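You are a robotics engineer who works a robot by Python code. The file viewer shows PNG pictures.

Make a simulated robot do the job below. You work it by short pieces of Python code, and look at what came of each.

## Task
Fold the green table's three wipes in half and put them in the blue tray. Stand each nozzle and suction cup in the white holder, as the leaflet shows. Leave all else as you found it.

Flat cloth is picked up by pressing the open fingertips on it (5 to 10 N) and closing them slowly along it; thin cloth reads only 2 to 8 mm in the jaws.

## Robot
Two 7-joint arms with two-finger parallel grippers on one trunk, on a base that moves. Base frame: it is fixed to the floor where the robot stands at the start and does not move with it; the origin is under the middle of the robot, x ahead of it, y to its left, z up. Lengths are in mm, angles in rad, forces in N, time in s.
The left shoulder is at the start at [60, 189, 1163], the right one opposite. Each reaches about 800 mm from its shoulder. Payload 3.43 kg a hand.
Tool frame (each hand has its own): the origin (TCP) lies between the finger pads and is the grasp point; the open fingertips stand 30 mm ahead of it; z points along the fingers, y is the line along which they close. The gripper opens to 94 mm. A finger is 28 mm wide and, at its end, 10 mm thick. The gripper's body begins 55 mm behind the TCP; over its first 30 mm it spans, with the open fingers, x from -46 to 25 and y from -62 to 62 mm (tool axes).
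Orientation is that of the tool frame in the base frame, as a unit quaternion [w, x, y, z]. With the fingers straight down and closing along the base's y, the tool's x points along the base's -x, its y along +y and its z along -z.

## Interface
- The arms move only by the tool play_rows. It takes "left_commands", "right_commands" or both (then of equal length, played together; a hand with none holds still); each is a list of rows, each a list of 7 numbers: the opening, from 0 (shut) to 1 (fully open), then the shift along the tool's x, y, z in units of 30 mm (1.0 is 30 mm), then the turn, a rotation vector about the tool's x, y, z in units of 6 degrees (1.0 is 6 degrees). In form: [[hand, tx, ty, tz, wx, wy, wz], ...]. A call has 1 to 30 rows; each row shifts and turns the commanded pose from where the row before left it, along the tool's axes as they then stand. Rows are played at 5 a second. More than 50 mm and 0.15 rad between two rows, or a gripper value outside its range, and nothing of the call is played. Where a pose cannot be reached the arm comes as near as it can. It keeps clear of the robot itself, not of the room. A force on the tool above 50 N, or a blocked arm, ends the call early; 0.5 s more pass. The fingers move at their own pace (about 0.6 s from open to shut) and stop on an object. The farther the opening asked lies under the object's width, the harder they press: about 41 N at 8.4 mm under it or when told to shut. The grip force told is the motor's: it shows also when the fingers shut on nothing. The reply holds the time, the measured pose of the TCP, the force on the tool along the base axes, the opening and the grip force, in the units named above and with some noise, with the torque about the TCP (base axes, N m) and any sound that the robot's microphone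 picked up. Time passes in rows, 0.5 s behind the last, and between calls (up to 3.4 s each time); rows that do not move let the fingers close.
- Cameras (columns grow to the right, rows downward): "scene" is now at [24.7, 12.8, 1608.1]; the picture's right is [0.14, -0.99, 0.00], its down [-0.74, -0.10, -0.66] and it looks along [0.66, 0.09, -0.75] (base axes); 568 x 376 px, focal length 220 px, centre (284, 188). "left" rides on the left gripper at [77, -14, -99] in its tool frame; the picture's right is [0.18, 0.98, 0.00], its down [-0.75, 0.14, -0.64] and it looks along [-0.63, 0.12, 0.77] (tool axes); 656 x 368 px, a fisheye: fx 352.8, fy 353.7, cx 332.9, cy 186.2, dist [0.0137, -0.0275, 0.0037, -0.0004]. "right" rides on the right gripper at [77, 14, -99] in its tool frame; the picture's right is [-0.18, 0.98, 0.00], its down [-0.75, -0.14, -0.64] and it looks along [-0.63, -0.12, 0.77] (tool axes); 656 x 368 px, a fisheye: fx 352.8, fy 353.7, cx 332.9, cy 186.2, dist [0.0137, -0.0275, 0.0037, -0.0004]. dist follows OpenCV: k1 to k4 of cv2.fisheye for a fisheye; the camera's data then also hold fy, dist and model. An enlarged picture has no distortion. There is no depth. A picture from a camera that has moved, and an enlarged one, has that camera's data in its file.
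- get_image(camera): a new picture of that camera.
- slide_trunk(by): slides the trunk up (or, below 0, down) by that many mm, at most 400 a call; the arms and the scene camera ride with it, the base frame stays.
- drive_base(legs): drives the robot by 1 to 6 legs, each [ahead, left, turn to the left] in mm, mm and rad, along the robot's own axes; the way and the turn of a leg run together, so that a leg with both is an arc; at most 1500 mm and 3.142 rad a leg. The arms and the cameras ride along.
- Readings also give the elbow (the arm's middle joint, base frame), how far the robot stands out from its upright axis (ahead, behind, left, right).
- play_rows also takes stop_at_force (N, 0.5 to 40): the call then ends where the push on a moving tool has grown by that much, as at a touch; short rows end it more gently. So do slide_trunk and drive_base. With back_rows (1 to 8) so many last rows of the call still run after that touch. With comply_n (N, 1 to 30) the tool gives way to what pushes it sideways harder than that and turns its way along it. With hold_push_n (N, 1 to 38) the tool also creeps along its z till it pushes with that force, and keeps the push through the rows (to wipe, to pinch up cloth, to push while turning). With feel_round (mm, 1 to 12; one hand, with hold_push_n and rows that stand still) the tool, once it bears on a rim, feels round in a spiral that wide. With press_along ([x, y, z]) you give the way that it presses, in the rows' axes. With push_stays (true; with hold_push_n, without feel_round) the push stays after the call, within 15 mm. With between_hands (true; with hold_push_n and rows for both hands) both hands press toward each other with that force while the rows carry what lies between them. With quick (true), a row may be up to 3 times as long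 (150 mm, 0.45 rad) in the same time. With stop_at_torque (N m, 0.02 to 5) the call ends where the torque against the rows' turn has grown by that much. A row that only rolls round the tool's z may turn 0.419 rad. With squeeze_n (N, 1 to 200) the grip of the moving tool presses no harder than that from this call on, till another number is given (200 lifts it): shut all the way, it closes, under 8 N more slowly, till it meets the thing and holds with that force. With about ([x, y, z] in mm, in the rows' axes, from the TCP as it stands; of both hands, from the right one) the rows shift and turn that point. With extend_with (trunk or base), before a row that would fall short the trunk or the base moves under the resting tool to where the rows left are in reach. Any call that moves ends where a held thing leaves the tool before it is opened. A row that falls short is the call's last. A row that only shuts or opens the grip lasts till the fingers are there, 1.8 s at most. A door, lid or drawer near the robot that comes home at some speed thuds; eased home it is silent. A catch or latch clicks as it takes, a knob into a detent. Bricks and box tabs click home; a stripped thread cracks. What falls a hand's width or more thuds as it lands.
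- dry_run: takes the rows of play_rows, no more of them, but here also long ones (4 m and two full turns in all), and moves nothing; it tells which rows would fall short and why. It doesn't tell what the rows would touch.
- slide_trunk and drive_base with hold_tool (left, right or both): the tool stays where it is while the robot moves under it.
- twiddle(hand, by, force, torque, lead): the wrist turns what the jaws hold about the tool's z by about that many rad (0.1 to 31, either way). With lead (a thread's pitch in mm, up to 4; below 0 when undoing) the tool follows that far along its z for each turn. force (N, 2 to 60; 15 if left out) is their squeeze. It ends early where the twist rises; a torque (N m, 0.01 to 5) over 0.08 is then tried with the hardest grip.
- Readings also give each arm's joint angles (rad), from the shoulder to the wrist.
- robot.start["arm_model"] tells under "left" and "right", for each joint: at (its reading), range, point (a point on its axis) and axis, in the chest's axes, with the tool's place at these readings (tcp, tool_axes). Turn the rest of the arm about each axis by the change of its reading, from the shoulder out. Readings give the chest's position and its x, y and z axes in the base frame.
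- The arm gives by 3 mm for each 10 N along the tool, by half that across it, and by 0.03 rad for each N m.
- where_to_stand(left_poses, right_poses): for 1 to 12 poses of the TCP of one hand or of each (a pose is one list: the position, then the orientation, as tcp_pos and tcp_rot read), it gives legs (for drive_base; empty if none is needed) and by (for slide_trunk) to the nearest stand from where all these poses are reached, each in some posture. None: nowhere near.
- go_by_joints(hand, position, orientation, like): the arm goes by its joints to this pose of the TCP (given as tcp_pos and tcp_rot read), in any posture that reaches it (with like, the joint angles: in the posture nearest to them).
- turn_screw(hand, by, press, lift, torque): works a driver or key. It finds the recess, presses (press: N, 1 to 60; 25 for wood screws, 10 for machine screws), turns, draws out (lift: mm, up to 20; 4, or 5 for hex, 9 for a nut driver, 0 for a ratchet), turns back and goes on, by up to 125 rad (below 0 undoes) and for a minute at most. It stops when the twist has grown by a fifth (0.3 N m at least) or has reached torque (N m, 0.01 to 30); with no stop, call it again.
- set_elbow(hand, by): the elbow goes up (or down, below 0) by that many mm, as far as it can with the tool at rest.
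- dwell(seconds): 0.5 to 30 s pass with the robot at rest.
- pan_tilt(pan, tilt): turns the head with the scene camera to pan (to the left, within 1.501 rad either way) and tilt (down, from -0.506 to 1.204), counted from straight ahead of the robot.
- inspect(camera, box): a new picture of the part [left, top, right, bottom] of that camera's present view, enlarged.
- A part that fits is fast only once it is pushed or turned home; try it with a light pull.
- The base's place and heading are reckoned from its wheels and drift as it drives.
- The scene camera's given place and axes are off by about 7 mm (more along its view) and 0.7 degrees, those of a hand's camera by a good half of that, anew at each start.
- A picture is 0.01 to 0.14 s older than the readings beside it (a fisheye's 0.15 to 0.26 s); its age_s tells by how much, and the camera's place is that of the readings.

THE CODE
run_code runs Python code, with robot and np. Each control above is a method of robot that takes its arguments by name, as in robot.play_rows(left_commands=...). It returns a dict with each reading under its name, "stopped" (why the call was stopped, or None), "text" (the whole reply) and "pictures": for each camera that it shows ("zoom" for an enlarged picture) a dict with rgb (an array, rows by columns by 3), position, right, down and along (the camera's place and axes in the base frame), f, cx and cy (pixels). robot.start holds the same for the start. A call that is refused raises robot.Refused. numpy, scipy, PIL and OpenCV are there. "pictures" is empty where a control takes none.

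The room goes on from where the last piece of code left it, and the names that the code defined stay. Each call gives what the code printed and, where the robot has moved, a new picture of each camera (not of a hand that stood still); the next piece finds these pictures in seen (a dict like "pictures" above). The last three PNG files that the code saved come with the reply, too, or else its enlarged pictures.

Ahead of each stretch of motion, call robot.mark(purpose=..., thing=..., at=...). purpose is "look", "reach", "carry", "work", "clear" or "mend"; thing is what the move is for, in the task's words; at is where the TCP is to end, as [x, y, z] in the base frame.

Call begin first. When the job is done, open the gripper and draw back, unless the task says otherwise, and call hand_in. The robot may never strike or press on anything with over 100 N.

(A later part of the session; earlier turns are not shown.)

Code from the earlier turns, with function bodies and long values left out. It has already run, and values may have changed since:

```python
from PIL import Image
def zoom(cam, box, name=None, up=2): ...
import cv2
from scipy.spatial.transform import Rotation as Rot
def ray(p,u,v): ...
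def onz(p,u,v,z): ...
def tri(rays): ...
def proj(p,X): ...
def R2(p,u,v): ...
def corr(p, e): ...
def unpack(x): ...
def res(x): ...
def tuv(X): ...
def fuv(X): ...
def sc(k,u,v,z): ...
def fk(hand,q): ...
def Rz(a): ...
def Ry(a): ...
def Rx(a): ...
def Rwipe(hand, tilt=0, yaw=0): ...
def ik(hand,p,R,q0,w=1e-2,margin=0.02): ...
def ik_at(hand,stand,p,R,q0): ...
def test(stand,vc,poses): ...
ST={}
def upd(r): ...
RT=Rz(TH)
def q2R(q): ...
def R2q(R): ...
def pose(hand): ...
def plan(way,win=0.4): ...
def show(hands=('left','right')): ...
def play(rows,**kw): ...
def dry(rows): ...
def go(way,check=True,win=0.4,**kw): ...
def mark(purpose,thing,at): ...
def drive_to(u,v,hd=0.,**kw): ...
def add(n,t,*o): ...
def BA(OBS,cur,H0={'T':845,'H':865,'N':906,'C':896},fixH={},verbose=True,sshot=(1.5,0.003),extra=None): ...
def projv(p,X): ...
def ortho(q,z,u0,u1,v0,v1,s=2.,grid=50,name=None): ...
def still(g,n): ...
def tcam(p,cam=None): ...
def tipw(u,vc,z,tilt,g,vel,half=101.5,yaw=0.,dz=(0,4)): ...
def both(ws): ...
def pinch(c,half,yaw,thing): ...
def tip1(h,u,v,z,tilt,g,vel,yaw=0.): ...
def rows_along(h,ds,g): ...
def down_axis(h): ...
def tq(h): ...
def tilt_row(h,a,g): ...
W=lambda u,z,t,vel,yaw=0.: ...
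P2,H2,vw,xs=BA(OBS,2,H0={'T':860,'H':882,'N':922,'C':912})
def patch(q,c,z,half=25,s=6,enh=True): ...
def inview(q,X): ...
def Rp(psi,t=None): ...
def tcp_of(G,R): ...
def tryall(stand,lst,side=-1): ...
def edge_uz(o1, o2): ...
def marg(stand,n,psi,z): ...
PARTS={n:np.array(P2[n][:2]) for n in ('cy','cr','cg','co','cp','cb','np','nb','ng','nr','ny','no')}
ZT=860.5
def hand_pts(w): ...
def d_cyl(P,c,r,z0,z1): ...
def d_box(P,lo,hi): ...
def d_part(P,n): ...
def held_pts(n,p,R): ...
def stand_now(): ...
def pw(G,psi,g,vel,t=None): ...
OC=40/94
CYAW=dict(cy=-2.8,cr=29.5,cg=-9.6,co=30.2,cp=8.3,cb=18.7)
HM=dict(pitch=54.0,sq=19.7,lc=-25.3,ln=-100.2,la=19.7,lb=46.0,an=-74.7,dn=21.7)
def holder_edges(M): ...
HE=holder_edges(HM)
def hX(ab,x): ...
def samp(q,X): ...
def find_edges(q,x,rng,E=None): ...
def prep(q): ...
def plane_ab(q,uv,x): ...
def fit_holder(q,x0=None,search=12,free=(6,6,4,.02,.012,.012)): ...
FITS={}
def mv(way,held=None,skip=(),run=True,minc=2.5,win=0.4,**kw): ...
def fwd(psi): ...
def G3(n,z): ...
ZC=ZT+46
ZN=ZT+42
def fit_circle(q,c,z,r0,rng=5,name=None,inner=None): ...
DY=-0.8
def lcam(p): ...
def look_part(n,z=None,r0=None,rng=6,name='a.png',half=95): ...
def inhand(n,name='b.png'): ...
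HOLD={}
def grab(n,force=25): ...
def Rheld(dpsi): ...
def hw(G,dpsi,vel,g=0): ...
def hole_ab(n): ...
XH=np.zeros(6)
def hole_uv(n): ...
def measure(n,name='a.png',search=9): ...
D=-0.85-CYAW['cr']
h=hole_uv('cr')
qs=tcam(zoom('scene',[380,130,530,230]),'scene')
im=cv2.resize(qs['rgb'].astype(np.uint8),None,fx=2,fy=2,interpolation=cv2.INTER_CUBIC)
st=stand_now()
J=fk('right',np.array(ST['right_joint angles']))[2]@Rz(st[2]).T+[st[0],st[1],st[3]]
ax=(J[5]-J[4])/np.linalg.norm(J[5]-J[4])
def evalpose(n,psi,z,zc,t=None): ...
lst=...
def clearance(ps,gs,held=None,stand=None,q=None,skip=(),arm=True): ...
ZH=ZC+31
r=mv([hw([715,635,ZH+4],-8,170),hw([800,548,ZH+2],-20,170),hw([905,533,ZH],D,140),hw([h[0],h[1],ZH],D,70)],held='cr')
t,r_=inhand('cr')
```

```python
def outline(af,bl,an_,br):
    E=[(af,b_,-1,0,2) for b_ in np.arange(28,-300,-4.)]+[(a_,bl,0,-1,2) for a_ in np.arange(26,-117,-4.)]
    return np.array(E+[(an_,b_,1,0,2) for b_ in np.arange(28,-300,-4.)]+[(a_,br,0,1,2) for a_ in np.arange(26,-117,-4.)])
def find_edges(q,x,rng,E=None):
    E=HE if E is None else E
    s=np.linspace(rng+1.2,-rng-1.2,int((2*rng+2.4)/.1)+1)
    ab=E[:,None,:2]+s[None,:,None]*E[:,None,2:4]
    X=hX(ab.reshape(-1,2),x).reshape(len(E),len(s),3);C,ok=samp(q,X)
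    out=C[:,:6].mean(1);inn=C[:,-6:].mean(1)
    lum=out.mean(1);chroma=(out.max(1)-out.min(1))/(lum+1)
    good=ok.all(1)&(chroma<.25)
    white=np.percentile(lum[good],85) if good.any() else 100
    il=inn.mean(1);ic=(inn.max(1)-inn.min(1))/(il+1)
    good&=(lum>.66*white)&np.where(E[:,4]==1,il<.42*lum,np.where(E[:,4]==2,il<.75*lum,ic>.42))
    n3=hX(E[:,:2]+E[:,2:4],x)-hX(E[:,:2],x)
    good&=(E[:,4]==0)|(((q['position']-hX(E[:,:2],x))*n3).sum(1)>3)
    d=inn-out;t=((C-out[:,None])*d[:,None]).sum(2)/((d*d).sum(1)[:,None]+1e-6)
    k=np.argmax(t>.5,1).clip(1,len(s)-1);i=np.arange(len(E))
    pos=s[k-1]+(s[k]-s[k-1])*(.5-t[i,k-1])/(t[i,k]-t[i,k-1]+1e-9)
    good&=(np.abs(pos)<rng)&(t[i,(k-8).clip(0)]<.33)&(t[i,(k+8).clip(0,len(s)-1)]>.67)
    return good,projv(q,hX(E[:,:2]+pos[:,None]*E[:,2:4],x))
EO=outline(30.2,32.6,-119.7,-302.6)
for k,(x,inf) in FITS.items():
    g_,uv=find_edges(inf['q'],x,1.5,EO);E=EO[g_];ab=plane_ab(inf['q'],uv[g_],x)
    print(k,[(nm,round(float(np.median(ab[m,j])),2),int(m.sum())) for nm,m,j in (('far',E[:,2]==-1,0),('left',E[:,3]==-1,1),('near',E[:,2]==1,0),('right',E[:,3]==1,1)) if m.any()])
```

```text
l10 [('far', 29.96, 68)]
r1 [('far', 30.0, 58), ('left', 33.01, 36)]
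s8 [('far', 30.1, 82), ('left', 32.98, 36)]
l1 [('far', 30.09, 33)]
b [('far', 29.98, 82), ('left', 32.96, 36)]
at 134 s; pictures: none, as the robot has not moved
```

```python
HE=np.vstack([holder_edges(HM),outline(30.0,33.0,-120.,-303.)])
def measure(n,name='a.png',search=9,box=(160,40,520,255)):
    p,R=pose('left');q=lcam(zoom('left',list(box)))
    x,inf=fit_holder(q,np.r_[XH[:2],0,0,0,0],search=search,free=(8,8,4,.02,.012,.012))
    top=p+R@HOLD['t'];Lp=52 if n[0]=='c' else 43;foot=top+R@HOLD['down']*Lp
    h=hX(hole_ab(n)[None],x)[0];nrm=Rot.from_rotvec([x[4],x[5],0]).apply([0,0,1.])
    def land(f_): return f_-nrm*((f_-h)@nrm)
    e1=land(foot)-h;e2=land(top-nrm*Lp)-h
    im=q['rgb'].astype(np.uint8).copy()
    for uv in projv(q,hX(HE[:,:2],x)): cv2.circle(im,(int(round(uv[0])),int(round(uv[1]))),1,(0,90,255),-1)
    for uv in inf['uv']: cv2.circle(im,(int(round(uv[0])),int(round(uv[1]))),1,(255,255,0),-1)
    if name: Image.fromarray(im[130:530]).save(name)
    print('hole at',h.round(2),'ang',np.degrees(x[3:]).round(2),'n',inf['n'],'rms',round(inf['rms'],2),'| foot-hole',e1[:2].round(2),'(plumb',e2[:2].round(2),') height',round(float((foot-h)@nrm),1))
    return dict(x=x,e1=e1,e2=e2,h=float((foot-h)@nrm),n=inf['n'])
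for i in range(3): m=measure('cr',box=(130,40,470,255))
```

```text
hole at [949.32 531.18 883.83] ang [-0.05  0.53 -0.62] n 89 rms 0.2 | foot-hole [-5.18 -0.76] (plumb [-4.5  -0.23] ) height 6.7
hole at [949.32 531.18 883.82] ang [-0.06  0.5  -0.59] n 89 rms 0.2 | foot-hole [-5.18 -0.76] (plumb [-4.53 -0.26] ) height 6.7
hole at [949.32 531.19 883.8 ] ang [-0.05  0.39 -0.58] n 88 rms 0.2 | foot-hole [-5.18 -0.79] (plumb [-4.54 -0.38] ) height 6.7
at 134 s; pictures: a.png
```

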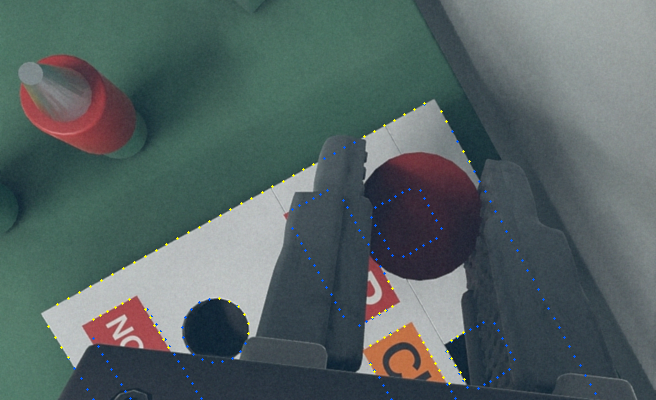

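```python
def shift(d,dur_rows=3,dyaw=0.,g=0):
    "small straight step in table axes, turning about the part's axis"
    p,R=pose('left');G=p+20*R[:,2];R2=Rz(dyaw)@R;p2=G+np.array(d,float)-20*R2[:,2]
    t=R.T@(p2-p)/30;w=Rot.from_matrix(R.T@R2).as_rotvec()/np.radians(6)
    return [[float(g)]+[float(x_) for x_ in t/dur_rows]+[float(x_) for x_ in w/dur_rows]]*dur_rows
e=(m['e1']*.6+m['e2']*.4)
r=play({'left':shift([-e[0],-e[1],-(m['h']-2.5)],2)});show(['left'])
m=measure('cr',box=(130,40,470,255))
p,R=pose('left');print('yaw turned',np.degrees(Rot.from_matrix(R@HOLD['R'].T).as_rotvec()),'want',D)
```

```text
left joints allow a turn about the tool's z of: [1.047, -4.887]
left uvz [942.1 521.5 947.2] z-axis [0.401, 0.503, -0.765] F [ 0.6  0.7 -0.6] w 29.8 gf 23.1 elbow [ 593.  409. 1167.] q [ 0.03  0.66  0.2   1.07 -0.71  0.85 -1.89]
base uv [291.8 211.1] hd 0.002 chest z 964.0 out [690.0, 260.0, 340.0, 350.0] t 134.4
hole at [948.83 531.09 882.35] ang [-0.08  1.03 -0.54] n 82 rms 0.2 | foot-hole [ 0.52 -0.13] (plumb [1.14 0.83] ) height 3.2
yaw turned [ -0.06   0.14 -30.55] want -30.35
at 134 s; pictures: scene, left, a.png
```

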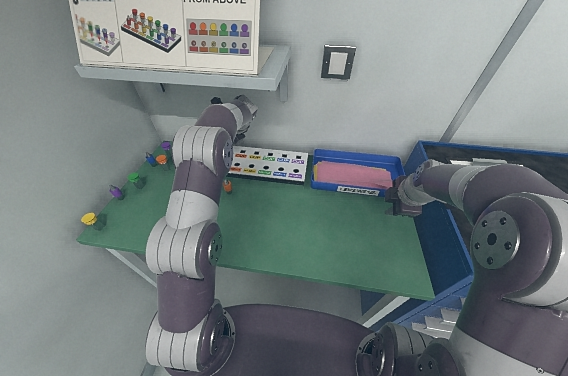

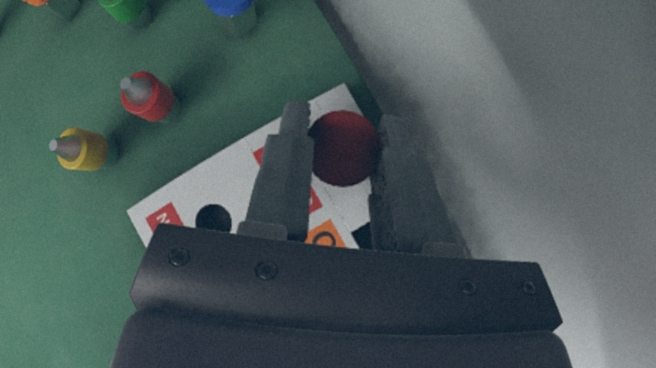

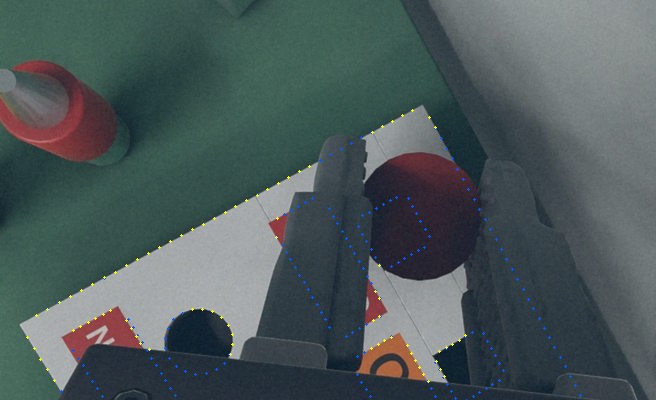

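```python
def insert(m,depth=23.,force=5,e=None):
    e=(m['e1']*.75+m['e2']*.25) if e is None else e
    z0=pose('left')[0][2];tot=m['h']+depth
    rows=shift([-e[0],-e[1],-1.0],1)+shift([0,0,-(tot-1.)],int(np.ceil((tot-1)/3.2)))
    r=play({'left':rows},stop_at_force=force);show(['left'])
    d=z0-pose('left')[0][2]-m['h'];print('depth below rim %.1f'%d,'grip z vs pick %.1f'%((pose('left')[0]+20*pose('left')[1][:,2])[2]-HOLD['zg']));return d
d=insert(m)
t,r_=inhand('cr')
```

```text
STOPPED: stopped in row 9 (left hand): the force on the tool changed by as much as was asked; the commanded pose now lies on the row's line, as far along as the tool got
left joints allow a turn about the tool's z of: [1.047, -4.887] | stopped in row 9 (left hand): the force on the tool changed by as much as was asked; the commanded pose now lies on the row's line, as far along as the tool got
left uvz [941.4 521.1 930.5] z-axis [0.402, 0.504, -0.764] F [0.2 0.3 0.6] w 29.8 gf 22.9 elbow [ 595.  409. 1163.] q [ 0.03  0.66  0.22  1.09 -0.74  0.82 -1.85]
base uv [291.8 211.1] hd 0.002 chest z 963.9 out [690.0, 260.0, 340.0, 350.0] t 136.7
depth below rim 13.5 grip z vs pick 8.4
in hand [ 2.85  0.08 14.97] r 15.93 inl 49
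at 137 s; pictures: scene, left, b.png
```

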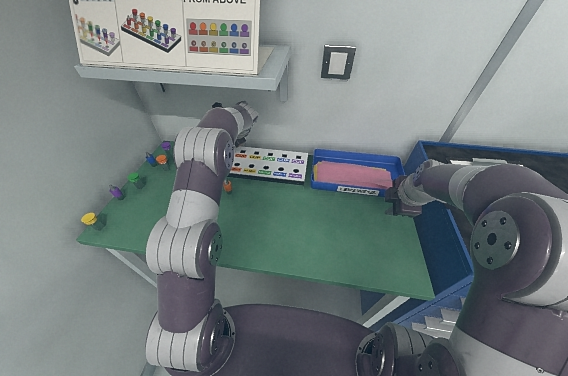

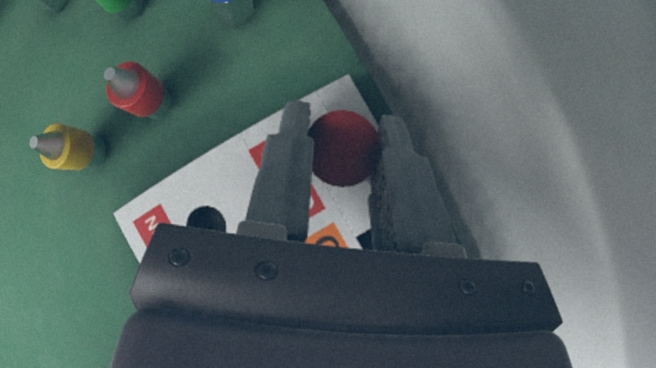

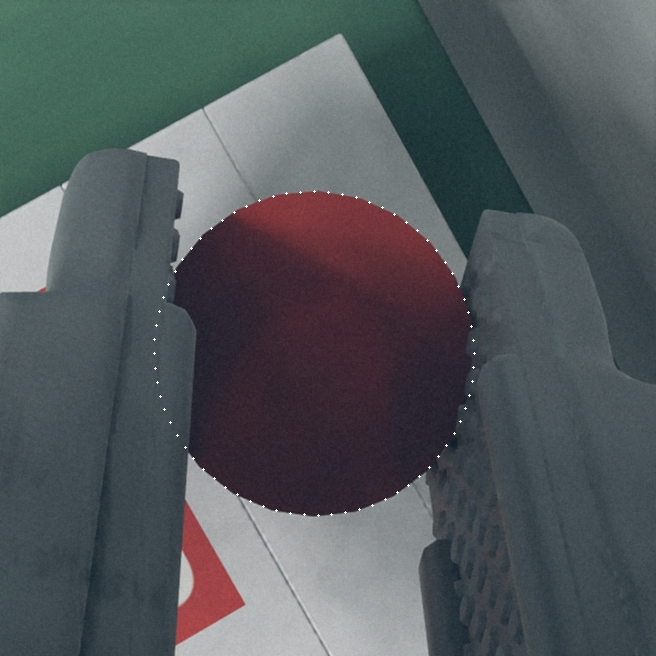

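```python
for n in ('cg','co','cp','cb','nb','ng','nr','ny','no'): PARTS[n]=PARTS[n]+[1.5,-3.]
XH=np.array([2.7,-2.5,0,0,0,0.])
PLACED=set()
def d_part(P,n):
    c=PARTS[n];z0=ZT+(8.5 if n in PLACED else 0)
    if n[0]=='c': return min(d_cyl(P,c,16,z0+34,z0+54),d_cyl(P,c,12.7,z0,z0+36))
    return min(d_cyl(P,c,12,z0,z0+45),d_cyl(P,c,7.5,z0,z0+54),d_cyl(P,c,4,z0,z0+64))
def release(n,g):
    p,R=pose('left');G=p+20*R[:,2];PARTS[n]=(p+R@HOLD['t'])[:2];PLACED.add(n)
    mark('clear',NAME[n],p-35*R[:,2])
    play({'left':still(g,1)});return G,R
COL=dict(r='red',o='orange',y='yellow',g='green',b='blue',p='purple')
NAME={k+c_:COL[c_]+(' suction cup' if k=='c' else ' nozzle') for k in 'cn' for c_ in COL}
G,R=release('cr',OC)
psi=50
mark('reach',NAME['co'],tcp_of(G3('co',ZC),Rp(psi)))
r=mv([(tcp_of(G+[-10,-13,22],R),R,OC,70),pw([880,500,ZC+40],50,OC,150),pw([775,570,ZC+42],50,OC,190),pw([772,670,ZC+40],psi,OC,190),pw(G3('co',ZC+30)-38*fwd(psi),psi,OC,110)])
c,q=look_part('co')
s=zoom('scene',[190,115,285,178],'c.png')
```

```text
left joints allow a turn about the tool's z of: [1.047, -4.887]
15 rows {'cr': (3.9, 0), 'wall': (18.0, 0), 'holder': (18.1, 0), 'ny': (24.2, 9), 'shelf': (24.2, 2)} q_end [ 0.5   0.34  0.27  1.54 -0.63  0.41 -2.26] 
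left joints allow a turn about the tool's z of: [0.698, -5.411]
left uvz [803.3 701.8 951.7] z-axis [0.412, 0.489, -0.769] F [-0.1 -0.3  0.2] w 39.8 gf 0.0 elbow [ 501.  482. 1226.] q [ 0.5   0.33  0.27  1.54 -0.62  0.41 -2.26]
base uv [291.7 211. ] hd 0.002 chest z 964.3 out [560.0, 260.0, 530.0, 350.0] t 140.8
co centre [835.93 740.12] r 16.02 inl 57 was [835.92 740.26] in tool [13.64  0.29 62.34]
at 141 s; pictures: scene, left, a.png, c.png
```

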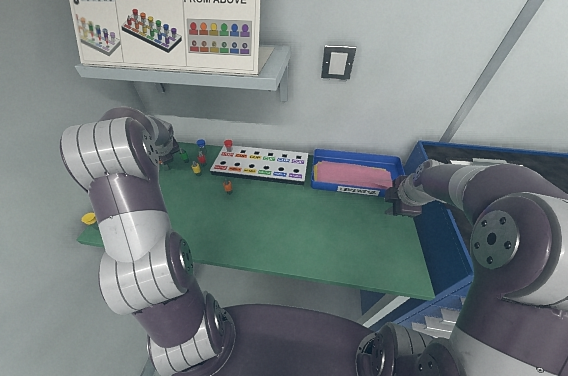

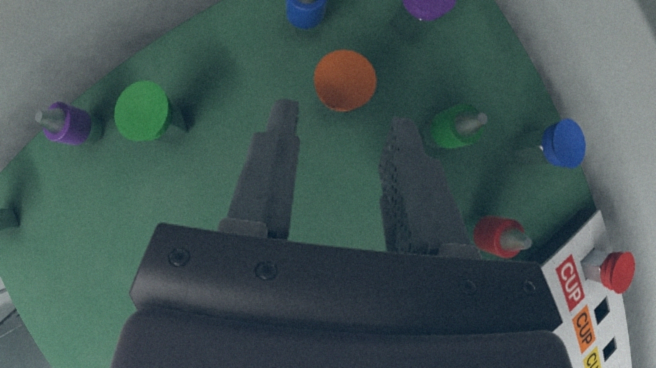

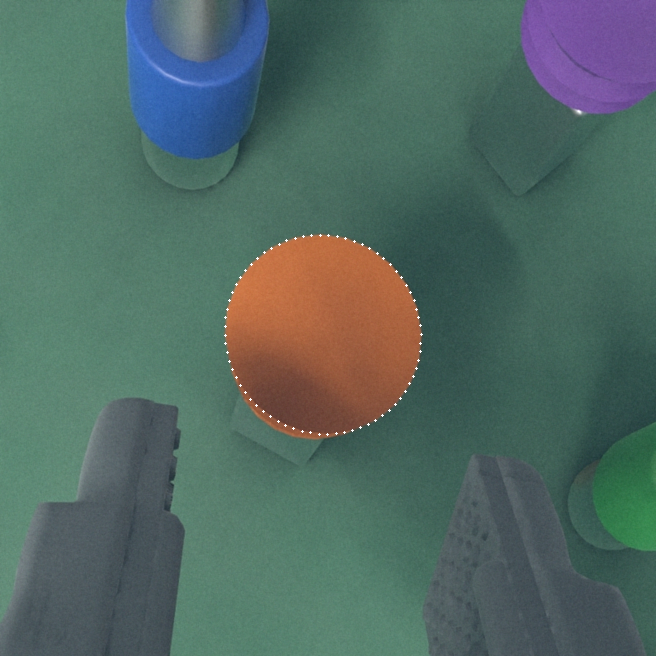

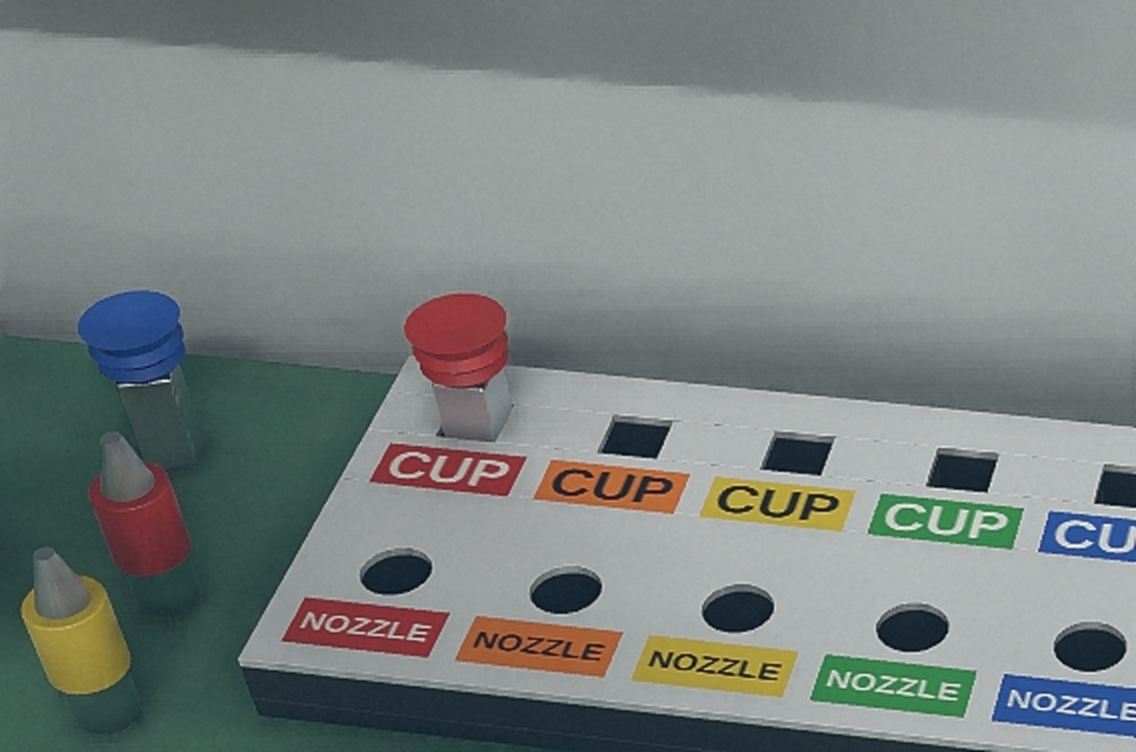

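```python
a_,b_=onz(q,232,428,ZT),onz(q,303,466,ZT);print('yaw check',np.degrees(np.arctan2(*(b_-a_)[[1,0]]))%90,np.linalg.norm(b_-a_))
PARTS['co']=c
def pick(n,psi,g,t=None):
    zg=ZC if n[0]=='c' else ZN
    mv([pw(G3(n,zg+8)-8*fwd(psi),psi,g,80,t),pw(G3(n,zg),psi,g,40,t)],minc=2)
    c,q=look_part(n,rng=3,name=None);p,R=pose('left');ey=(np.array([*c,zg])-p)@R[:,1]
    if abs(ey)>1.0: print('recentre',ey);play({'left':shift(ey*R[:,1],1,g=g)})
    grab(n);HOLD['t'],_=inhand(n,None)
def over(n,D,height=5.):
    "grip point that sets the foot so far over the hole"
    R=Rheld(D);foot=R@(HOLD['t']-[0,0,20]+HOLD['down']*(52 if n[0]=='c' else 43))
    return hole_uv(n)+[0,0,height]-foot
pick('co',psi,OC)
D=-0.85-CYAW['co'];Gh=over('co',D);print(Gh)
mark('carry',NAME['co'],tcp_of(Gh-[0,0,19],Rheld(D)))
r=mv([hw(G3('co',ZC+12),0,45),hw([780,680,ZC+36],0,140),hw([775,585,ZC+38],-8,180),hw([860,500,ZC+36],-22,180),hw(Gh+[-22,-3,4],D,140),hw(Gh,D,60)],held='co')
t,r_=inhand('co',None);m=measure('co')
```

```text
yaw check 30.871638182920726 16.76506748562226
6 rows {'co': (4.0, 5), 'nb': (21.6, 5), 'shelf': (65.6, 0)} q_end [ 0.53  0.49  0.25  1.41 -0.61  0.38 -2.3 ] 
left joints allow a turn about the tool's z of: [0.698, -5.585]
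left uvz [828.5 731.1 921.1] z-axis [0.412, 0.489, -0.769] F [-0.2 -0.4 -0.1] w 39.8 gf 0.0 elbow [ 531.  505. 1199.] q [ 0.53  0.49  0.25  1.41 -0.61  0.39 -2.3 ]
base uv [291.8 211.1] hd 0.002 chest z 964.3 out [580.0, 260.0, 560.0, 350.0] t 142.5
co centre [835.8  739.95] r 15.95 inl 72 was [835.93 740.12] in tool [ 3.35 -0.1  13.97]
left joints allow a turn about the tool's z of: [0.698, -5.585]
w 29.8 gf 23.5 F [-0.34 -1.03  1.4 ]
in hand [ 3.18 -0.21 13.83] r 15.83 inl 53
[949.59 477.39 933.22]
17 rows {'held-holder': (4.2, 16), 'cr': (10.8, 16), 'ny': (21.2, 7), 'nb': (21.4, 0), 'shelf': (30.0, 16)} q_end [ 0.06  0.52  0.18  1.37 -0.4   0.44 -2.57] 
left joints allow a turn about the tool's z of: [0.349, -5.585]
left uvz [936.  472.1 948.5] z-axis [0.604, 0.208, -0.77] F [-0.3 -0.3 -0.3] w 29.8 gf 23.3 elbow [ 557.  414. 1205.] q [ 0.06  0.52  0.16  1.39 -0.42  0.44 -2.55]
base uv [291.8 211.1] hd 0.002 chest z 964.1 out [680.0, 260.0, 300.0, 350.0] t 147.2
in hand [ 3.15  0.34 13.81] r 15.8 inl 45
hole at [946.2  476.57 882.58] ang [ 0.27  0.13 -0.2 ] n 124 rms 0.19 | foot-hole [ 0.25 -0.43] (plumb [ 0.58 -0.49] ) height 5.3
at 147 s; pictures: scene, left, a.png
```

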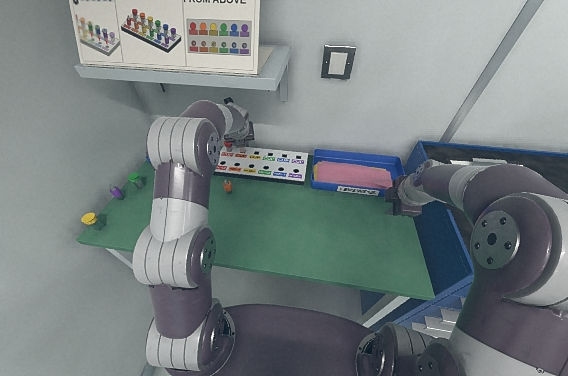

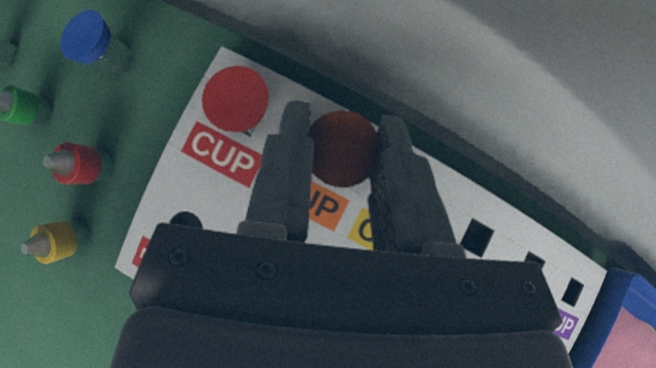

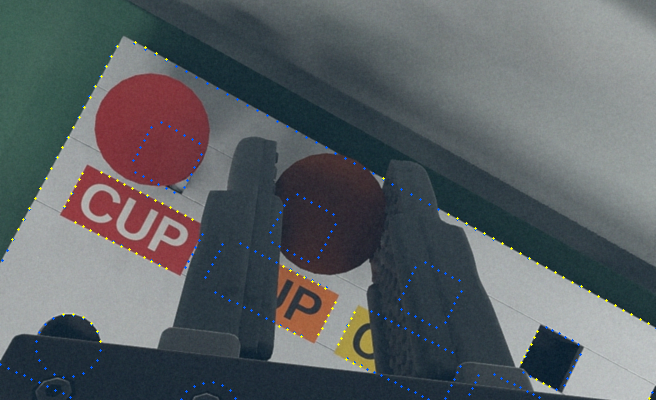

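```python
d=insert(m,depth=17,force=4,e=np.array([0.4,-0.65]))
```

```text
STOPPED: stopped in row 8 (left hand): the force on the tool changed by as much as was asked; the commanded pose now lies on the row's line, as far along as the tool got
left joints allow a turn about the tool's z of: [0.524, -5.585] | stopped in row 8 (left hand): the force on the tool changed by as much as was asked; the commanded pose now lies on the row's line, as far along as the tool got
left uvz [936.  473.  929.9] z-axis [0.606, 0.21, -0.767] F [0.3 0.2 0.9] w 29.8 gf 23.2 elbow [ 562.  414. 1199.] q [ 0.06  0.52  0.19  1.4  -0.47  0.38 -2.49]
base uv [291.8 211.1] hd 0.002 chest z 964.1 out [680.0, 260.0, 300.0, 350.0] t 149.5
depth below rim 13.3 grip z vs pick 8.8
at 150 s; pictures: scene, left
```

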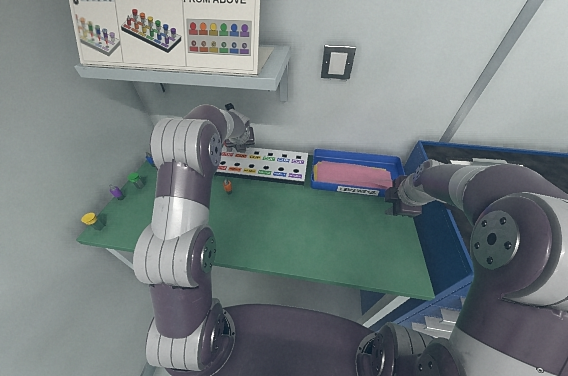

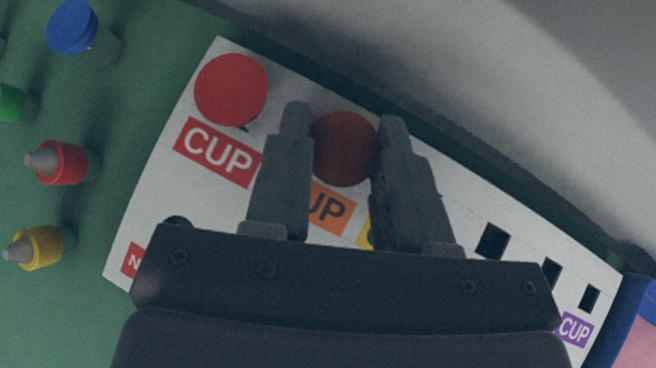

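```python
XH=np.array([0.,-3.1,0,0,0,0.])
G,R=release('co',OC)
psi=103
mark('reach',NAME['cy'],tcp_of(G3('cy',ZC),Rp(psi)))
r=mv([(tcp_of(G-16*fwd(19)+[0,0,22],R),R,OC,70),pw([860,490,ZC+44],28,OC,150),pw([700,640,ZC+44],70,OC,200),pw(G3('cy',ZC+30)-38*fwd(psi),psi,OC,170)])
c,q=look_part('cy')
```

```text
left joints allow a turn about the tool's z of: [0.524, -5.585]
17 rows {'co': (3.8, 0), 'cr': (4.5, 0), 'holder': (17.7, 0), 'shelf': (36.5, 2)} q_end [ 0.73  0.04  0.46  1.73 -0.93  0.78 -1.43] 
left joints allow a turn about the tool's z of: [1.571, -4.538]
left uvz [583.3 761.6 950.1] z-axis [-0.139, 0.623, -0.769] F [0.1 0.  0.1] w 39.8 gf 0.1 elbow [ 436.  476. 1247.] q [ 0.73  0.04  0.44  1.74 -0.93  0.77 -1.43]
base uv [291.8 211.1] hd 0.002 chest z 964.1 out [470.0, 260.0, 580.0, 350.0] t 153.9
cy centre [569.58 811.11] r 16.05 inl 61 was [571.92 809.4 ] in tool [15.5  -2.53 61.72]
at 154 s; pictures: scene, left, a.png
```

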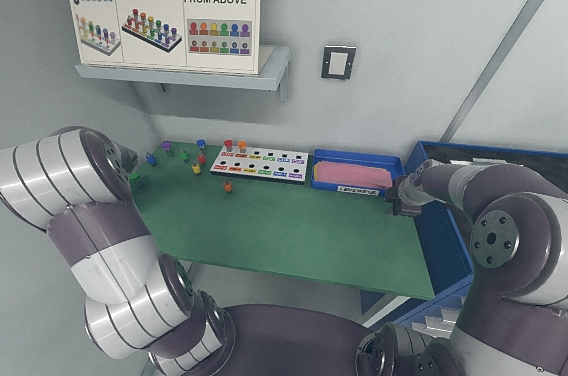

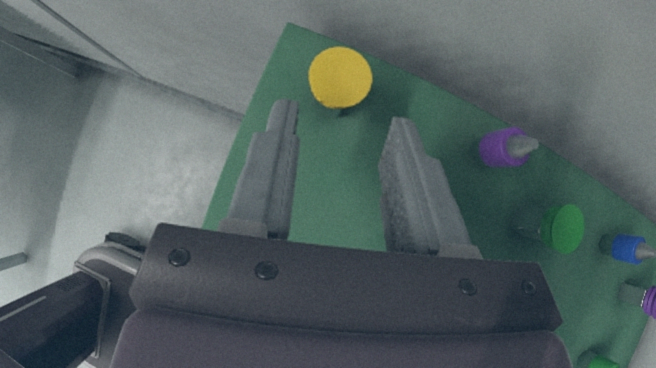

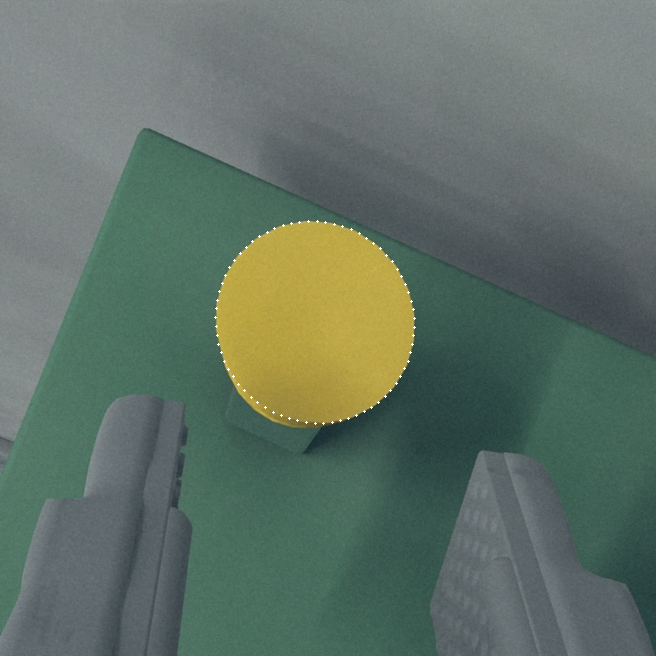

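```python
a_,b_=onz(q,226,419,ZT),onz(q,303,455,ZT);print('yaw check',np.degrees(np.arctan2(*(b_-a_)[[1,0]])),np.linalg.norm(b_-a_))
PARTS['cy']=c
pick('cy',psi,OC)
D=-0.85-CYAW['cy']-90;Gh=over('cy',D)
mark('carry',NAME['cy'],tcp_of(Gh-[0,0,19],Rheld(D)))
r=mv([hw(G3('cy',ZC+12),0,45),hw([620,740,ZC+38],-14,150),hw([745,600,ZC+40],-48,200),hw([850,495,ZC+38],-76,200),hw(Gh+[-28,4,5],D,160),hw(Gh,D,60)],held='cy')
t,r_=inhand('cy',None);HOLD['t']=(HOLD['t']+t)/2;m=measure('cy')
```

```text
yaw check -3.1489233156973735 17.558347638914615
6 rows {'cy': (3.8, 2), 'wall': (20.4, 5), 'shelf': (143.9, 0)} q_end [ 0.82  0.14  0.48  1.68 -1.01  0.68 -1.41] 
left joints allow a turn about the tool's z of: [1.571, -4.712]
left uvz [572.2 798.6 921.3] z-axis [-0.147, 0.626, -0.766] F [ 0.1  0.  -0.1] w 39.8 gf 0.1 elbow [ 448.  504. 1232.] q [ 0.82  0.13  0.48  1.69 -1.01  0.68 -1.41]
base uv [291.8 211.1] hd 0.002 chest z 964.1 out [470.0, 260.0, 620.0, 350.0] t 155.3
cy centre [570.34 810.08] r 15.93 inl 72 was [569.58 811.11] in tool [ 3.26  0.78 14.23]
left joints allow a turn about the tool's z of: [1.571, -4.712]
w 29.8 gf 21.9 F [0.02 0.32 0.  ]
in hand [ 3.15 -0.06 14.14] r 15.99 inl 60
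20 rows {'held-holder': (4.5, 19), 'co': (11.7, 19), 'wall': (21.3, 0), 'shelf': (31.9, 19)} q_end [-0.04  0.51  0.15  1.43 -0.48  0.42 -2.48] 
left joints allow a turn about the tool's z of: [0.524, -5.585]
left uvz [932.8 418.2 950.3] z-axis [0.625, 0.17, -0.762] F [ 0.2  0.1 -0.5] w 29.8 gf 21.2 elbow [ 551.  394. 1211.] q [-0.04  0.5   0.14  1.44 -0.5   0.42 -2.46]
base uv [291.8 211.1] hd 0.002 chest z 964.0 out [680.0, 260.0, 260.0, 350.0] t 160.6
in hand [ 2.72  0.74 13.76] r 15.99 inl 50
hole at [945.29 422.68 883.67] ang [ 0.08  0.2  -1.97] n 124 rms 0.18 | foot-hole [-1.1  -1.71] (plumb [ 0.45 -1.69] ) height 5.9
at 161 s; pictures: scene, left, a.png
```

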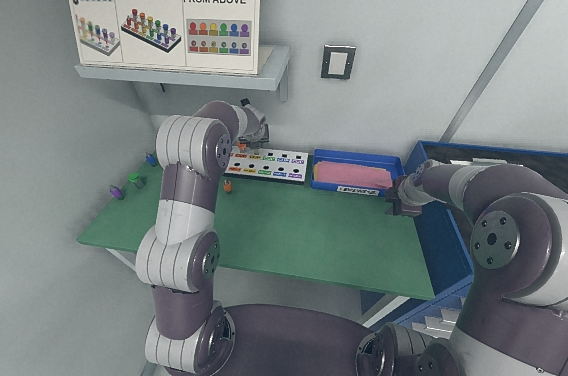

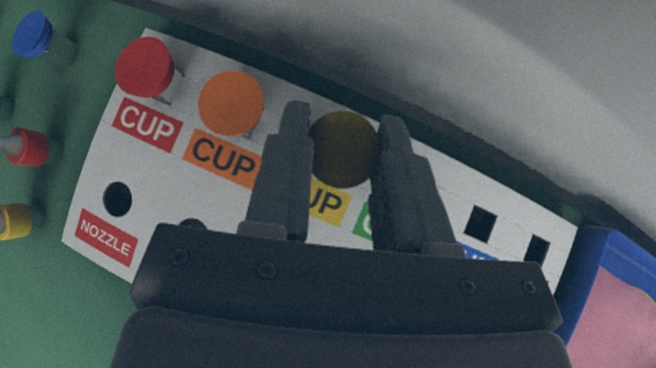

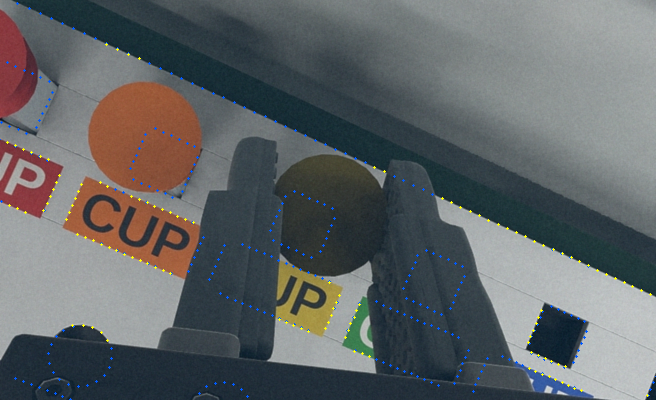

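```python
def orth(M):
    U,_,Vt=np.linalg.svd(M);return U@Vt
Ms=[];Cs=[]
for i in range(8):
    r=robot.get_image(camera='left');pc=r['pictures']['left']
    if i==0: print([k for k in r.keys()])
    break
S0=robot.start;pc=S0['pictures']['left'];R0=q2R(S0['left_tcp_rot'])
M0=R0.T@orth(np.array([pc['right'],pc['down'],pc['along']]).T);C0=R0.T@(pc['position']-np.array(S0['left_tcp_pos']))
print(M0.round(4).tolist(),C0)
def tool_of(pc):
    R=orth(np.array([pc['right'],pc['down'],pc['along']]).T)@M0.T
    return RT.T@(pc['position']-R@C0),RT.T@R
def shot(box):
    pc=zoom('left',[int(b_) for b_ in box]);p,R=tool_of(pc);q=tcam(pc,'left');q['position']=q['position']+DY*R[:,1];return q,p,R
for i in range(4):
    q,p,R=shot([270,70,420,220]);G=p+20*R[:,2];z=G[2]+HOLD['dz'];c,r_,inl=fit_circle(q,G,z,16,3)
    print(p,p-pose('left')[0],np.degrees(Rot.from_matrix(R@pose('left')[1].T).as_rotvec()),R.T@(np.array([*c,z])-p),r_,inl)
```

```text
['stopped', 'text', 'taken', 'pictures']
[[0.1844, -0.7544, -0.63], [0.9828, 0.1414, 0.1184], [-0.0002, -0.641, 0.7675]] [ 77.79 -14.64 -99.63]
[931.85 417.46 949.89] [-0.93 -0.72 -0.41] [-0.    0.2  -0.01] [ 3.61  0.37 14.52] 16.025240591514315 50
[931.85 417.46 949.89] [-0.93 -0.72 -0.41] [-0.    0.2  -0.01] [ 3.6   0.35 14.52] 16.026907858238527 46
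[931.85 417.46 949.89] [-0.93 -0.72 -0.41] [-0.    0.2  -0.01] [ 3.59  0.36 14.51] 16.02531937959371 55
[931.85 417.46 949.89] [-0.93 -0.72 -0.41] [-0.    0.2  -0.01] [ 3.61  0.37 14.52] 16.039281258517306 52
at 161 s; pictures: 275_zoom.png, 276_zoom.png, 277_zoom.png
```

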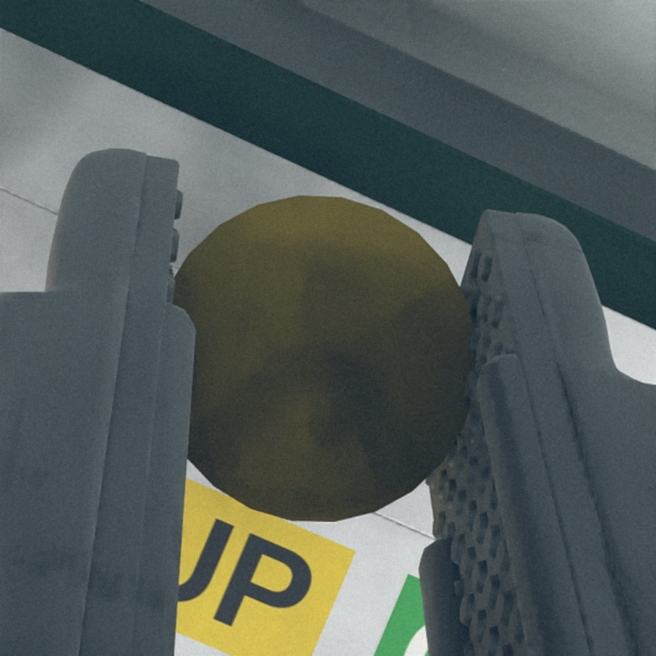

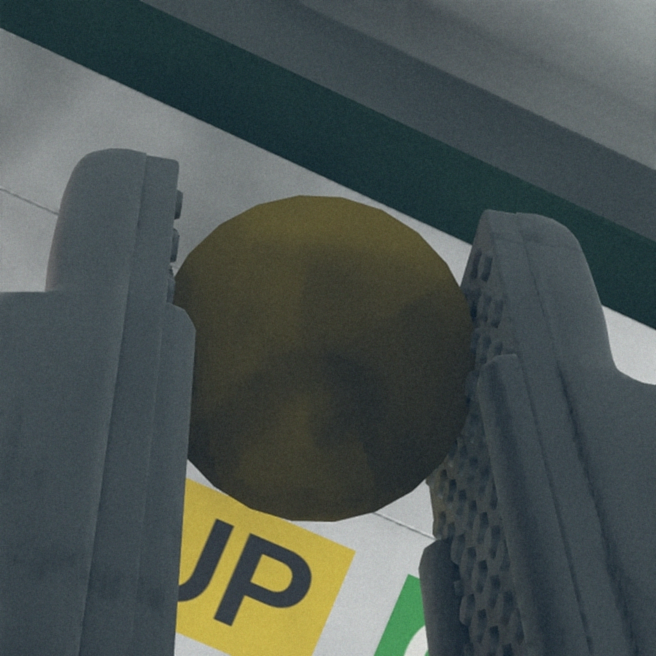

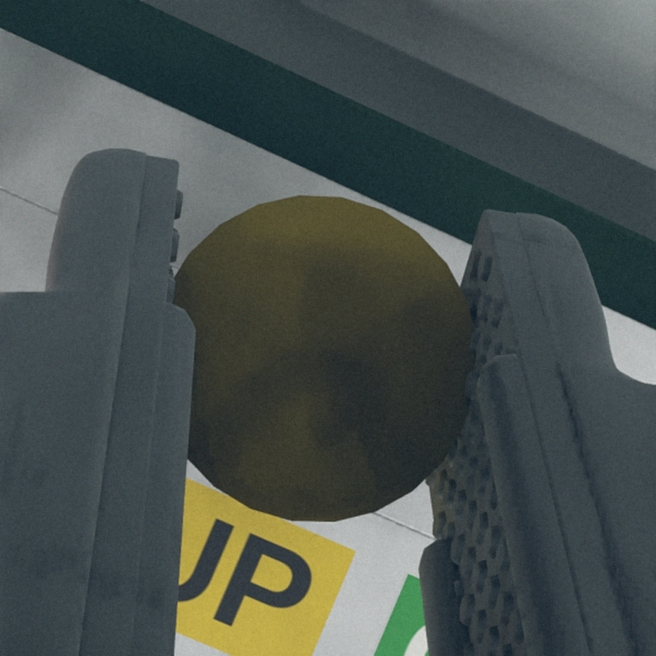

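```python
C0=np.array([77.3,-14.3,-99.2])
def inhand(n,name=None):
    q,p,R=shot([270,70,420,220]);G=p+20*R[:,2];z=G[2]+HOLD['dz']
    c,r_,inl=fit_circle(q,G,z,16 if n[0]=='c' else 12,3,name)
    t=R.T@(np.array([*c,z])-p);print('in hand',t,'r',round(r_,2),'inl',inl);return t,r_
def look_part(n,rng=6,name='a.png',half=95):
    z=(ZT+52 if n[0]=='c' else ZT+43);r0=(16 if n[0]=='c' else 12)
    uv=proj(lcam(robot.get_image(camera='left')['pictures']['left']),[*PARTS[n],z])
    q,p,R=shot([max(0,uv[0]-half),max(0,uv[1]-half),min(656,uv[0]+half),min(368,uv[1]+half)])
    c,r_,inl=fit_circle(q,PARTS[n],z,r0,rng,name);LOOK['t']=R.T@(np.array([*c,z])-p)
    print(n,'centre',c,'r',round(r_,2),'inl',inl,'was',PARTS[n],'in tool',LOOK['t']);return c,q
LOOK={}
def pick(n,psi,g,t=None):
    zg=ZC if n[0]=='c' else ZN
    mv([pw(G3(n,zg+8)-8*fwd(psi),psi,g,80,t),pw(G3(n,zg),psi,g,40,t)],minc=2)
    c,q=look_part(n,rng=3,name=None);ey=LOOK['t'][1]
    if abs(ey)>1.0: print('recentre',ey);play({'left':shift(ey*pose('left')[1][:,1],1,g=g)})
    grab(n);HOLD['t'],_=inhand(n,None)
def measure(n,name='a.png',search=9,box=(160,40,520,255)):
    q,p,R=shot(box)
    x,inf=fit_holder(q,np.r_[XH[:2],0,0,0,0],search=search,free=(8,8,4,.02,.006,.006))
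    top=p+R@HOLD['t'];Lp=52 if n[0]=='c' else 43;foot=top+R@HOLD['down']*Lp
    h=hX(hole_ab(n)[None],x)[0];nrm=Rot.from_rotvec([x[4],x[5],0]).apply([0,0,1.])
    def land(f_): return f_-nrm*((f_-h)@nrm)
    e1=land(foot)-h;e2=land(top-nrm*Lp)-h
    im=q['rgb'].astype(np.uint8).copy()
    for uv in projv(q,hX(HE[:,:2],x)): cv2.circle(im,(int(round(uv[0])),int(round(uv[1]))),1,(0,90,255),-1)
    for uv in inf['uv']: cv2.circle(im,(int(round(uv[0])),int(round(uv[1]))),1,(255,255,0),-1)
    Image.fromarray(im[130:530]).save('a.png')
    print('hole at',h.round(2),'ang',np.degrees(x[3:]).round(2),'n',inf['n'],'rms',round(inf['rms'],2),'| foot-hole',e1[:2].round(2),'(plumb',e2[:2].round(2),') height',round(float((foot-h)@nrm),1))
    return dict(x=x,e1=e1,e2=e2,h=float((foot-h)@nrm),n=inf['n'])
HOLD['t'],_=inhand('cy');m=measure('cy')
```

```text
in hand [ 3.47  0.6  14.4 ] r 15.95 inl 49
hole at [945.3  422.68 883.58] ang [ 0.09  0.3  -2.06] n 124 rms 0.16 | foot-hole [-1.48 -2.15] (plumb [ 0.32 -2.05] ) height 6.2
at 161 s; pictures: a.png
```

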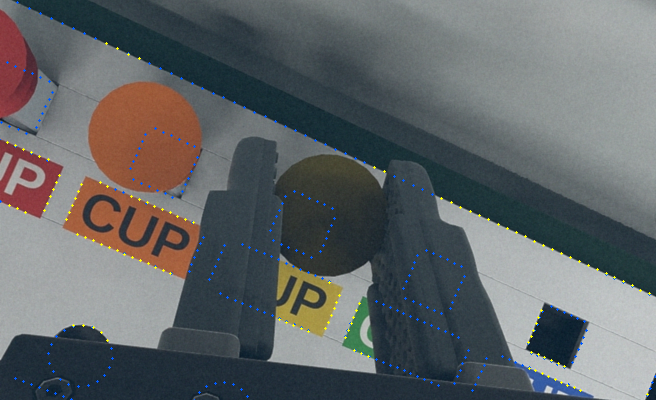

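```python
Y0=0.55
def pick(n,psi,g,t=None):
    zg=ZC if n[0]=='c' else ZN
    mv([pw(G3(n,zg+8)-8*fwd(psi),psi,g,80,t),pw(G3(n,zg),psi,g,40,t)],minc=2)
    c,q=look_part(n,rng=3,name=None);ey=LOOK['t'][1]-Y0
    if abs(ey)>1.0: print('recentre',ey);play({'left':shift(ey*pose('left')[1][:,1],1,g=g)})
    grab(n);HOLD['t'],_=inhand(n,None)
def seat(n,m,tol=1.0):
    "centre the foot if needed, then lower it to the hole's floor"
    for k in range(3):
        e=m['e1']*.8+m['e2']*.2
        if m['n']<45: raise RuntimeError('poor fit')
        if np.hypot(*e[:2])<tol: break
        play({'left':shift([-e[0],-e[1],-max(0,m['h']-3.)],2)});m=measure(n,search=5)
    else: raise RuntimeError('not centred')
    return insert(m,depth=17,force=4,e=e)
d=seat('cy',m)
```

```text
left joints allow a turn about the tool's z of: [0.524, -5.585]
hole at [945.22 423.18 882.98] ang [ 0.16  0.49 -1.77] n 118 rms 0.16 | foot-hole [-0.36 -0.77] (plumb [ 1.18 -0.49] ) height 3.4
left joints allow a turn about the tool's z of: [0.524, -5.585]
left uvz [934.7 420.8 928.9] z-axis [0.626, 0.168, -0.762] F [ 0.3 -0.8  2.5] w 29.8 gf 22.0 elbow [ 559.  395. 1203.] q [-0.04  0.52  0.18  1.45 -0.56  0.37 -2.4 ]
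base uv [291.8 211.1] hd 0.002 chest z 964.1 out [680.0, 260.0, 260.0, 350.0] t 163.2
depth below rim 14.7 grip z vs pick 7.7
at 163 s; pictures: scene, left, a.png
```

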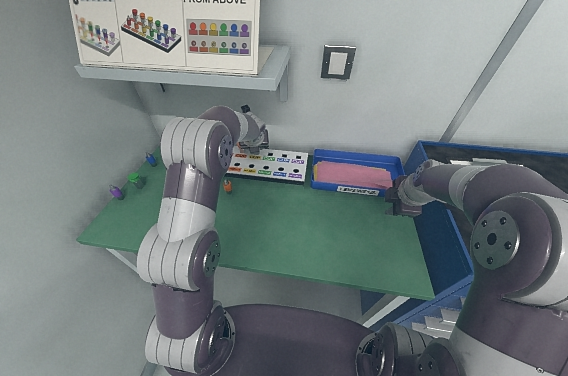

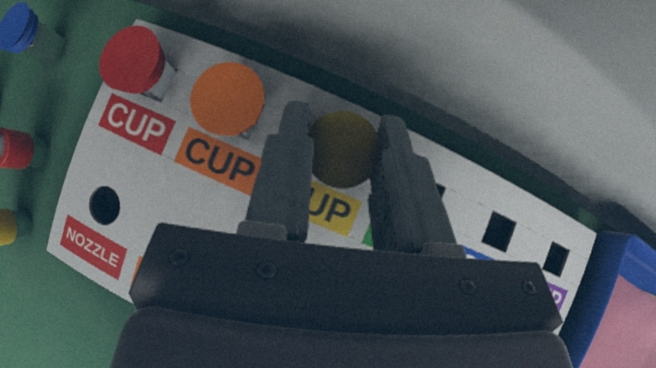

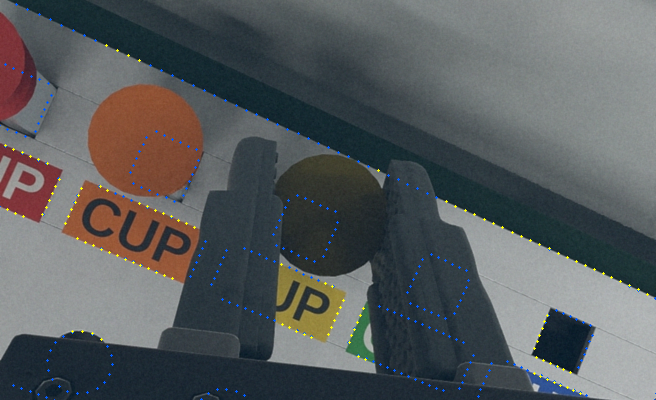

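```python
XH=np.array([0.3,-2.8,0,0,0,0.])
G,R=release('cy',OC)
psi=93
mark('reach',NAME['cg'],tcp_of(G3('cg',ZC),Rp(psi)))
r=mv([(tcp_of(G-16*fwd(15)+[0,0,22],R),R,OC,70),pw([860,455,ZC+44],26,OC,150),pw([760,590,ZC+44],66,OC,200),pw(G3('cg',ZC+30)-38*fwd(psi),psi,OC,160)])
c,q=look_part('cg')
```

```text
left joints allow a turn about the tool's z of: [0.524, -5.585]
17 rows {'cy': (3.5, 2), 'co': (5.4, 0), 'holder': (14.9, 0), 'shelf': (39.6, 2)} q_end [ 0.47  0.41  0.27  1.4  -0.83  0.92 -1.52] 
left joints allow a turn about the tool's z of: [1.396, -4.538]
left uvz [739.9 734.5 951.8] z-axis [-0.035, 0.64, -0.767] F [-0.1  0.1 -0.2] w 39.9 gf 0.1 elbow [ 521.  487. 1213.] q [ 0.47  0.41  0.27  1.41 -0.83  0.92 -1.52]
base uv [291.7 211. ] hd 0.002 chest z 964.0 out [500.0, 260.0, 550.0, 350.0] t 167.6
cg centre [737.27 786.96] r 16.04 inl 61 was [737.85 784.14] in tool [15.23  1.12 64.35]
at 168 s; pictures: scene, left, a.png
```

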